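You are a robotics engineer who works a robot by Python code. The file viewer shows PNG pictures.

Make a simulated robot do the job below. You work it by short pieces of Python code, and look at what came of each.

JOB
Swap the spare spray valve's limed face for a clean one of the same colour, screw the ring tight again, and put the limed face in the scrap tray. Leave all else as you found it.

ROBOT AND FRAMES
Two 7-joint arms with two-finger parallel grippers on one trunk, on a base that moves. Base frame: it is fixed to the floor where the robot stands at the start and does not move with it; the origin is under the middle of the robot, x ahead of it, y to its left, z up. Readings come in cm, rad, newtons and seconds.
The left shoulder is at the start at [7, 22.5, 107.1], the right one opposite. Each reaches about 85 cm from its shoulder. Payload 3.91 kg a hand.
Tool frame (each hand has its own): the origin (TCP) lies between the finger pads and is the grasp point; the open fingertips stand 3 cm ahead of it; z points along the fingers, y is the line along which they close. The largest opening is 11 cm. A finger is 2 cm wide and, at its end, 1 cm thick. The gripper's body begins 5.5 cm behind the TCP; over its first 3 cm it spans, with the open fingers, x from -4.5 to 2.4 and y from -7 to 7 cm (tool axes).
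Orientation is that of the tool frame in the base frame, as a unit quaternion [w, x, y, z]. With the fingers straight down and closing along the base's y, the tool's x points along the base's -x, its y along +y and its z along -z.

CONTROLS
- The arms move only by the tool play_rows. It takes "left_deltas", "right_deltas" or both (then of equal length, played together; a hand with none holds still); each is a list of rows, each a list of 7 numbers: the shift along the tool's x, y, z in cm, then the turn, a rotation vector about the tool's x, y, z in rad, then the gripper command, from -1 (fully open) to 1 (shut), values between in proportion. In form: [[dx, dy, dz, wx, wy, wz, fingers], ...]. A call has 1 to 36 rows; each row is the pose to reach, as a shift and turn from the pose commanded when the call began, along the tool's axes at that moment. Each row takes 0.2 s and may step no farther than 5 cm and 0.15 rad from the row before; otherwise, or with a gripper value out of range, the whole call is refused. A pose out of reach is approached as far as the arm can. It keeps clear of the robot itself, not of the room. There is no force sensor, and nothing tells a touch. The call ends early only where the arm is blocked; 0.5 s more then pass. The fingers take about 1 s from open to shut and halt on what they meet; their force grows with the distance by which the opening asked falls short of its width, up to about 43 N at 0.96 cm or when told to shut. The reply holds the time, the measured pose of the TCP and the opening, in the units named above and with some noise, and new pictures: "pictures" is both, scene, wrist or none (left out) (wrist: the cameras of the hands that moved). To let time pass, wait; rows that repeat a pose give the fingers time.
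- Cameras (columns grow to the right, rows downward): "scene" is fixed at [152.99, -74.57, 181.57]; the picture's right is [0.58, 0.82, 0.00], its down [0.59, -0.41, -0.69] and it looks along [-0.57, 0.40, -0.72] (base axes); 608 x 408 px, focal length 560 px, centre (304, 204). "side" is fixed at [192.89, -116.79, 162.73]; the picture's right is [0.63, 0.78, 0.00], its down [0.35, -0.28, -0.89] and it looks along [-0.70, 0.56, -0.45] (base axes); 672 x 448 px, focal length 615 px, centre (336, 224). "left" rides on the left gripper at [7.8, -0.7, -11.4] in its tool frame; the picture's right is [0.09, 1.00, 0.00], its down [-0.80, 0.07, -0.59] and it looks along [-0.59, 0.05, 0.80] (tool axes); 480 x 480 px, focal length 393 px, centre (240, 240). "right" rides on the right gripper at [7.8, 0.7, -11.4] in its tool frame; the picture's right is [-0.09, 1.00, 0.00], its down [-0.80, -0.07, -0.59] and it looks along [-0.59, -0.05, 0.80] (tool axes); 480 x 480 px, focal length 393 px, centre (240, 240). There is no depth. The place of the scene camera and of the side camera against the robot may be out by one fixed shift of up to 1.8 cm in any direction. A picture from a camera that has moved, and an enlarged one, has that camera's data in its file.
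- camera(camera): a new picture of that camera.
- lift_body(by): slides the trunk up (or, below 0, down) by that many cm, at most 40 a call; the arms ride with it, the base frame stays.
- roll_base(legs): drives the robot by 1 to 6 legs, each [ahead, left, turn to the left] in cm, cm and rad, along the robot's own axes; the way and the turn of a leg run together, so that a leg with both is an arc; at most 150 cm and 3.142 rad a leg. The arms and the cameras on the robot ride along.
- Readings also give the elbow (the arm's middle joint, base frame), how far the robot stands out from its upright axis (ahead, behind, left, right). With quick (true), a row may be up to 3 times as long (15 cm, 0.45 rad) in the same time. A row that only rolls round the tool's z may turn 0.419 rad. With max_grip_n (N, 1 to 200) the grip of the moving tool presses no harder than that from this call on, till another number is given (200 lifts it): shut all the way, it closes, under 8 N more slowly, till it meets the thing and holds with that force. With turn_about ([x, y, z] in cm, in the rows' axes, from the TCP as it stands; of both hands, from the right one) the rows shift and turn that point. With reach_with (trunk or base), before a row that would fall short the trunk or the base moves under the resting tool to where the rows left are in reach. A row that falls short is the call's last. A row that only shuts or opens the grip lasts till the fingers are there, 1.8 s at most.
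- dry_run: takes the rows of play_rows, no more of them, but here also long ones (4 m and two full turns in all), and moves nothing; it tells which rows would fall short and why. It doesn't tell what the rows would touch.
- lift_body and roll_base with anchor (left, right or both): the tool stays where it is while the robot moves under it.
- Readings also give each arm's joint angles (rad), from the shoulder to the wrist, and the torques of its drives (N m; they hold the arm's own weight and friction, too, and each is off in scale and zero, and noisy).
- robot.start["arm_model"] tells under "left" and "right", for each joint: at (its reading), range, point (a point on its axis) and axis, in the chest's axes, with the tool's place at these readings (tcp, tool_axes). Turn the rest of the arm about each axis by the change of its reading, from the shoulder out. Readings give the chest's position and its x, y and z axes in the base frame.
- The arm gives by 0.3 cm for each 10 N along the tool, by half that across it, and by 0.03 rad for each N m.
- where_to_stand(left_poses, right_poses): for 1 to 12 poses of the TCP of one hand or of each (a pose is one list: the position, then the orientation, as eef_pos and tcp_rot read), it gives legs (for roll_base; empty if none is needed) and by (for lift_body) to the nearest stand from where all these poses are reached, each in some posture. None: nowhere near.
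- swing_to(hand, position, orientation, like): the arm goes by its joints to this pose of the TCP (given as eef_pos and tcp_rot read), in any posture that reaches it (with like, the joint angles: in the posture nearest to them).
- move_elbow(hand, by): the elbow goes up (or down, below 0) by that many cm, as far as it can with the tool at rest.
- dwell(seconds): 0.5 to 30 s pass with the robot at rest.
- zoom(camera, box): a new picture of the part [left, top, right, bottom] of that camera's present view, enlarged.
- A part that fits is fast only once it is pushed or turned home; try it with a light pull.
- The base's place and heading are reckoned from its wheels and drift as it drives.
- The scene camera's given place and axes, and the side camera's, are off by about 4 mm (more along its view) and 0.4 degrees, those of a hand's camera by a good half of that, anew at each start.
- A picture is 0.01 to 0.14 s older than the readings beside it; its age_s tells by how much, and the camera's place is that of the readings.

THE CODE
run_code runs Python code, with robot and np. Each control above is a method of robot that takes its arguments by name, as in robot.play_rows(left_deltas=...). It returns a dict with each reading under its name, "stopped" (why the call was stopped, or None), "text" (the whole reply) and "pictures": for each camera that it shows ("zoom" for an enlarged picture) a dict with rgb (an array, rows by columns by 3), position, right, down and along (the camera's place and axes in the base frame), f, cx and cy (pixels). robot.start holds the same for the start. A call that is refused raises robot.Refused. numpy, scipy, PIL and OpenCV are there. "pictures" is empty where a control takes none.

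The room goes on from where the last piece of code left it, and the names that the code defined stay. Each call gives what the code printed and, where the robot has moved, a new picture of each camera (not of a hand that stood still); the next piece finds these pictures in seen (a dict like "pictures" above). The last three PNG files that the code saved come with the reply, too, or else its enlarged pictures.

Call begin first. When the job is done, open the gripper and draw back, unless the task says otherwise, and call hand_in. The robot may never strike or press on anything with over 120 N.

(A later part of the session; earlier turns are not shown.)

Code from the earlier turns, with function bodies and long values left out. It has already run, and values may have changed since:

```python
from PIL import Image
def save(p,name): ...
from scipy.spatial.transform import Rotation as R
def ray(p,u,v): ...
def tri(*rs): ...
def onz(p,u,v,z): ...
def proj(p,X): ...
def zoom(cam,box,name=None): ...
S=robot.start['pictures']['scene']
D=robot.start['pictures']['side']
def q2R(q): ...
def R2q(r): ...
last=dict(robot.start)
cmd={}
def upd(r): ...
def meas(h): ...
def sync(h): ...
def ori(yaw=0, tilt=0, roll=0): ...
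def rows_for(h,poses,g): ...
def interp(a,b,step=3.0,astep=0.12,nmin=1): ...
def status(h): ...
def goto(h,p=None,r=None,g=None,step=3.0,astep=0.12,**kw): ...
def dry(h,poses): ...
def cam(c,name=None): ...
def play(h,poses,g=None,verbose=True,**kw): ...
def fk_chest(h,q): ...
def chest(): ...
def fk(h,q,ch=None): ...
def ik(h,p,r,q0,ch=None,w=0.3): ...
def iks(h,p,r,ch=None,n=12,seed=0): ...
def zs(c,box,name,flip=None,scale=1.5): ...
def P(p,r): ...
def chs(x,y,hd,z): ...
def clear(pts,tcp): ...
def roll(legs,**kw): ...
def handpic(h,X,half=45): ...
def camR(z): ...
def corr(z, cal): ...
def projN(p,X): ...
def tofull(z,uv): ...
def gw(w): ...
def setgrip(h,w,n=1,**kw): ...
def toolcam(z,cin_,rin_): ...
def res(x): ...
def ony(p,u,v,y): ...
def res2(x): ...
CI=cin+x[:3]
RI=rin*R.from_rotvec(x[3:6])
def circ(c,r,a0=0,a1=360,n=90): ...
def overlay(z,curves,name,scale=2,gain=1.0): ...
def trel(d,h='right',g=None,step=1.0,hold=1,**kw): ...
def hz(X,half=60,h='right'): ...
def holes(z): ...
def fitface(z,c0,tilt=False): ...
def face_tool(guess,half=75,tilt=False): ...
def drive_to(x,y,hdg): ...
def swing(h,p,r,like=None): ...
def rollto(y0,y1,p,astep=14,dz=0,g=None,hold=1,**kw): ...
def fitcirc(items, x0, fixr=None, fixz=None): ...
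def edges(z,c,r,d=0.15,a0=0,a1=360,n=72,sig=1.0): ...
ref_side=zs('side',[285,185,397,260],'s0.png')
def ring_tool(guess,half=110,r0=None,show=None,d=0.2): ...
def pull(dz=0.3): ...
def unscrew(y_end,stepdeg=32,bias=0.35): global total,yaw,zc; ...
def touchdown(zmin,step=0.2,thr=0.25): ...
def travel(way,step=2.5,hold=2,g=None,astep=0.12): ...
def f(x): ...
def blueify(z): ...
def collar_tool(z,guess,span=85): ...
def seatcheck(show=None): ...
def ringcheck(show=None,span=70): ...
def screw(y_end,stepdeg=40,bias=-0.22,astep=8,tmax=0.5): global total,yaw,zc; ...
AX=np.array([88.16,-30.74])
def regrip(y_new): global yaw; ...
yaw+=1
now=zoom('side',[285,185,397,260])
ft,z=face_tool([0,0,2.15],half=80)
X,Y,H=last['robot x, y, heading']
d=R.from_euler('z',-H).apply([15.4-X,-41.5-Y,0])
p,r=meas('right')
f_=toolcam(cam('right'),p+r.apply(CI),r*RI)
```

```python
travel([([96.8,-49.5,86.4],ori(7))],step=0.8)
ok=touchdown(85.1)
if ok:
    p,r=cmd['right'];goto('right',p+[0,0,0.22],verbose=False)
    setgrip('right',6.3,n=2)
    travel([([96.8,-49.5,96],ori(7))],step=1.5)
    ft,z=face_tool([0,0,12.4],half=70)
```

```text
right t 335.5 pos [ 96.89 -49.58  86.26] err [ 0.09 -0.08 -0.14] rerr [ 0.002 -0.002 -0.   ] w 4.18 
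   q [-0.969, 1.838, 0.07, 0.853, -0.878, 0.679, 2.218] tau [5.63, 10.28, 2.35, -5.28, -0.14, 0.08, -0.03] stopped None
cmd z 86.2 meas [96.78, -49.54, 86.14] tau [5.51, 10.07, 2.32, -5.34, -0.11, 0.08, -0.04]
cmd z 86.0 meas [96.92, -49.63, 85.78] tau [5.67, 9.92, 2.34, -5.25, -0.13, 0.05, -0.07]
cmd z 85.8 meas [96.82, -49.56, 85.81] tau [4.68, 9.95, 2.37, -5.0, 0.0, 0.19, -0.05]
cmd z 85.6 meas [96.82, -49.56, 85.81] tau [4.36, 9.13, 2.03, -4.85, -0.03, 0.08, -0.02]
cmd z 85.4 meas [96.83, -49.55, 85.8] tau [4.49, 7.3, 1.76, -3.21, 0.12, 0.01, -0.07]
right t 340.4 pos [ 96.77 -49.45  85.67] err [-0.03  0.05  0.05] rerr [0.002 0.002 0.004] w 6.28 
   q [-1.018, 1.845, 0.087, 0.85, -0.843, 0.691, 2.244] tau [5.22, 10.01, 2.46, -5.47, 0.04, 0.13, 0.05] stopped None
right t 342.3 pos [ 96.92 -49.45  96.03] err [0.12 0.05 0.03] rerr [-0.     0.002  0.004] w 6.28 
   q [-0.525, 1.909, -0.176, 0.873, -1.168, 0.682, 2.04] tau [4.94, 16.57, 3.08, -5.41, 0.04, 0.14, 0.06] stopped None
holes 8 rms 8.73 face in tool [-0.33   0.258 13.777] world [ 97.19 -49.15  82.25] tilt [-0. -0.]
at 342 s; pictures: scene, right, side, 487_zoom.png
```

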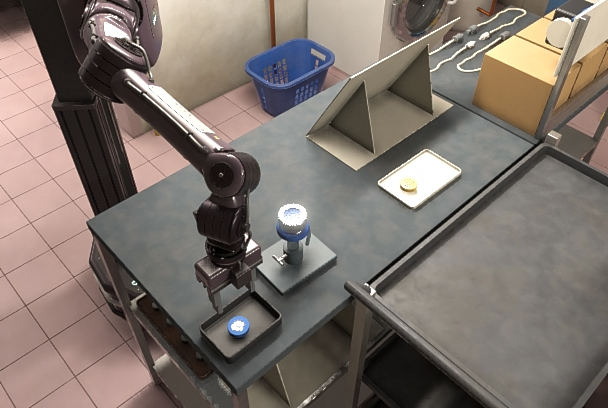

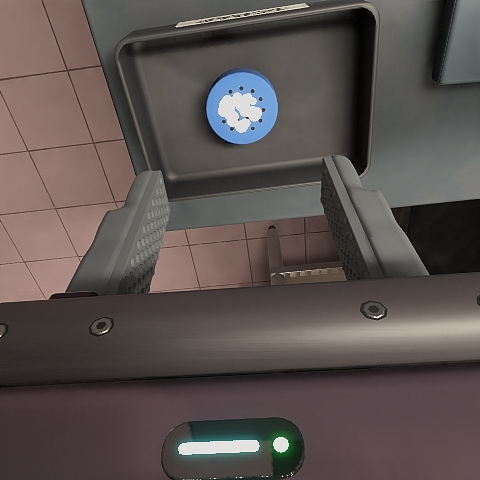

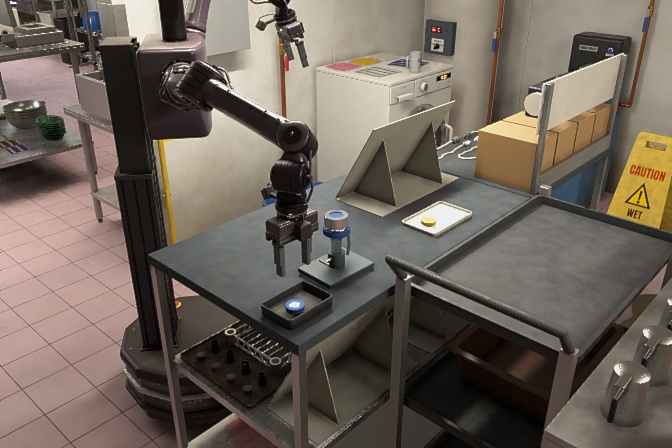

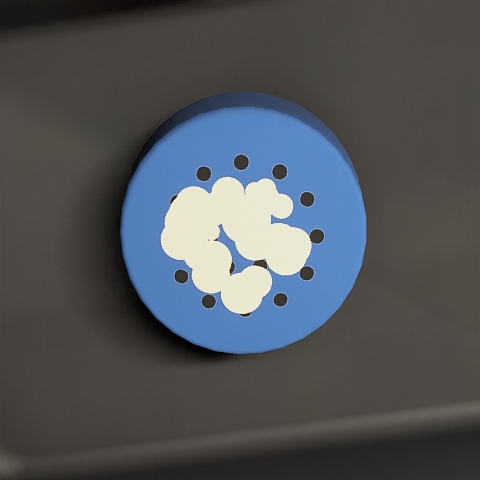

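```python
travel([([92,-51,105],ori(7)),([68,-52,109],ori(30))],g=-1.0)
upd(robot.dwell(seconds=2))
s1=cam('scene');d1=cam('side')
Image.fromarray(np.vstack([np.hstack([S['rgb'],s1['rgb']]),np.hstack([D['rgb'][:,32:640],d1['rgb'][:,32:640]])])).save('cmp.png')
zs('scene',[185,190,355,370],'s2.png');zs('side',[250,195,480,340],'s.png')
print(last['left_grip_width'],last['right_grip_width'])
```

```text
right t 346.0 pos [ 68.15 -52.04 108.7 ] err [ 0.15 -0.04 -0.3 ] rerr [ 0.002 -0.006  0.   ] w 10.99 
   q [0.974, 2.573, -0.92, 2.255, -1.449, 0.557, 2.016] tau [-2.12, 5.54, 4.28, -4.45, -0.03, 0.14, -0.09] stopped None
10.99 10.99
at 348 s; pictures: scene, right, side, cmp.png, s2.png, s.png
```

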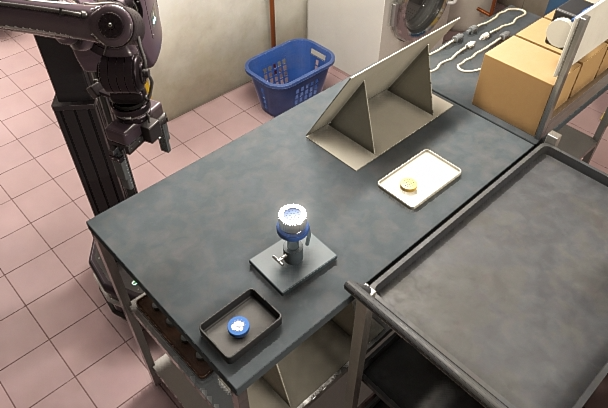

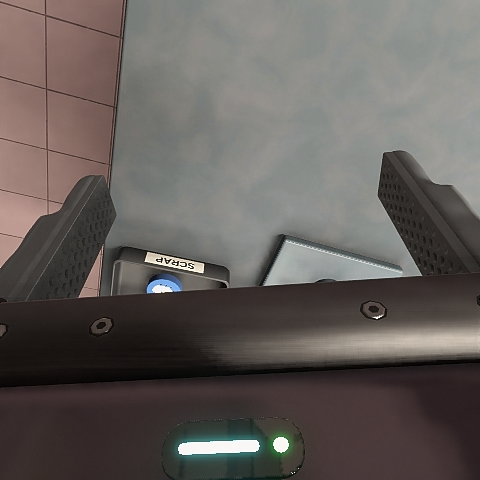

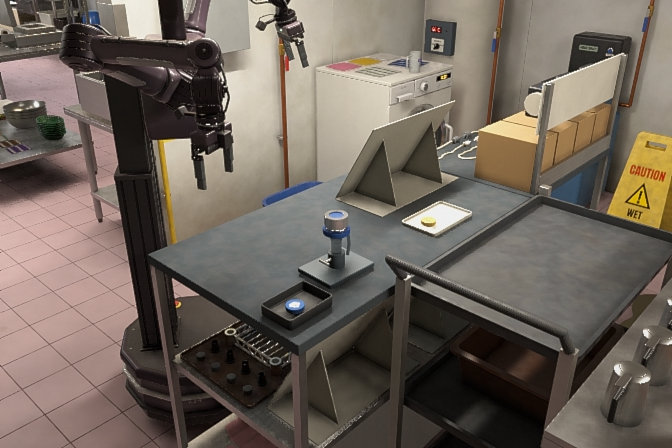

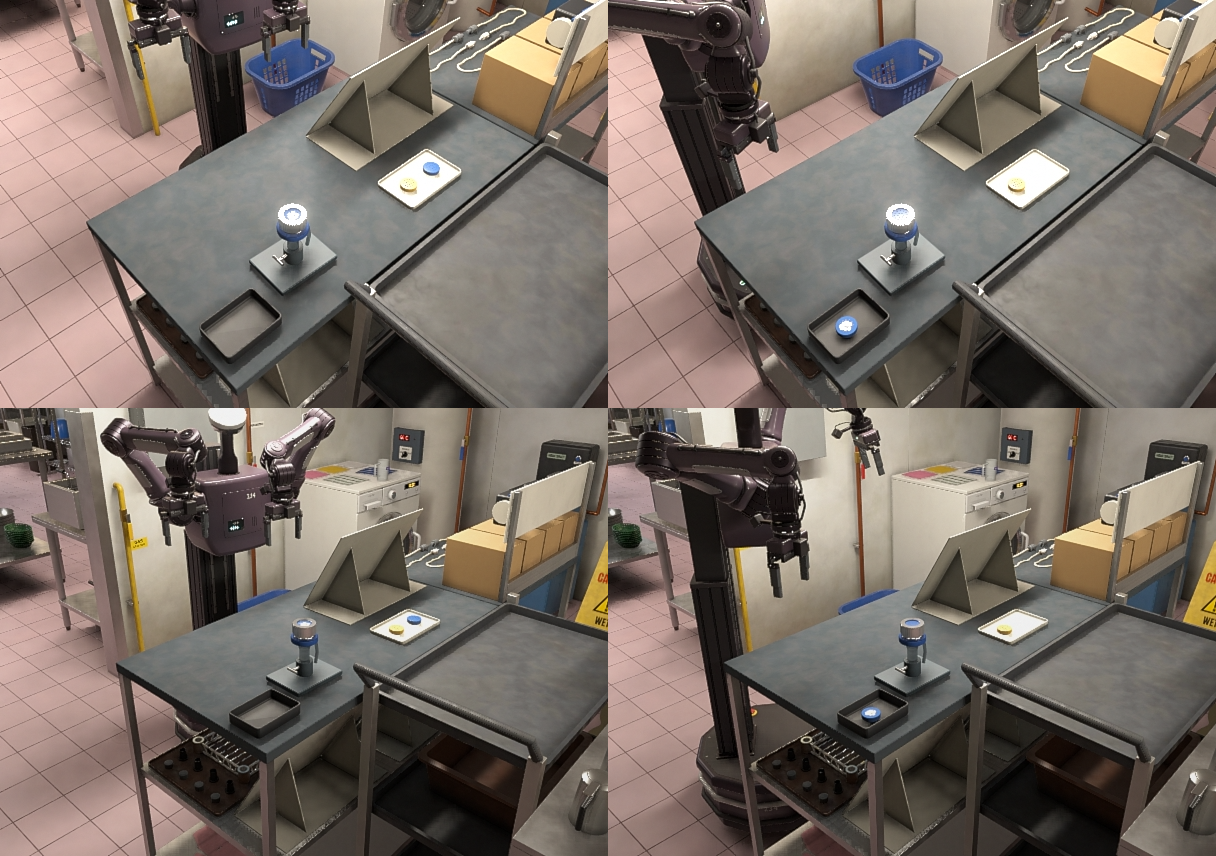

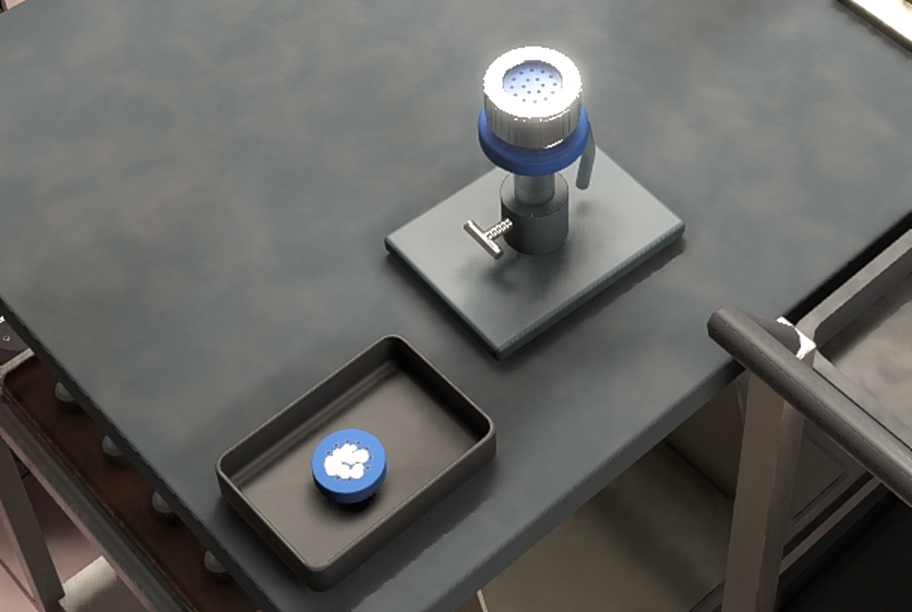

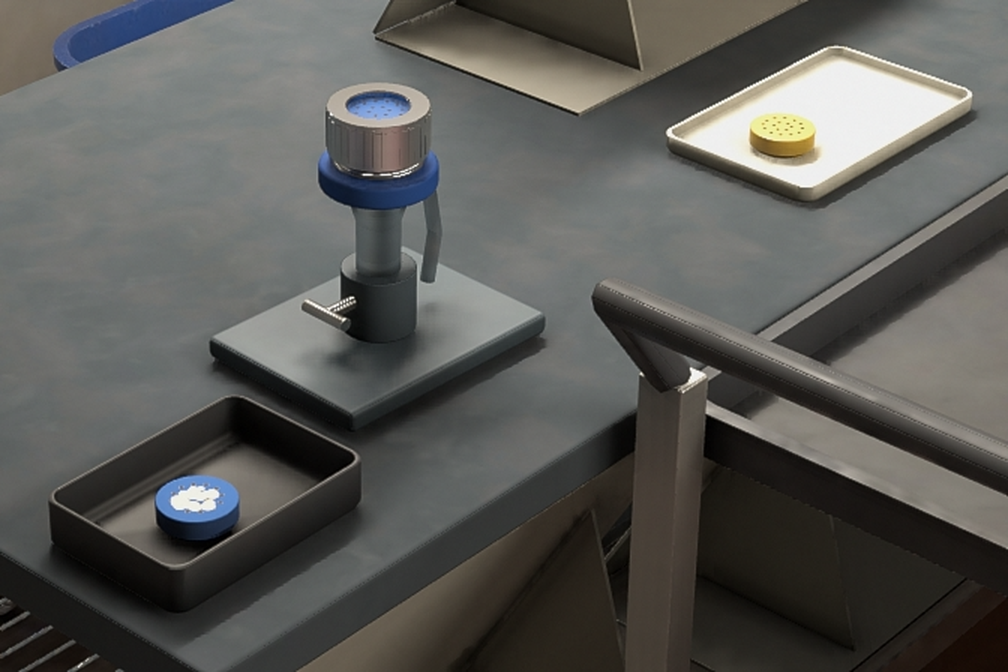

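Request:
hand_in()

```text
Handed in.
```

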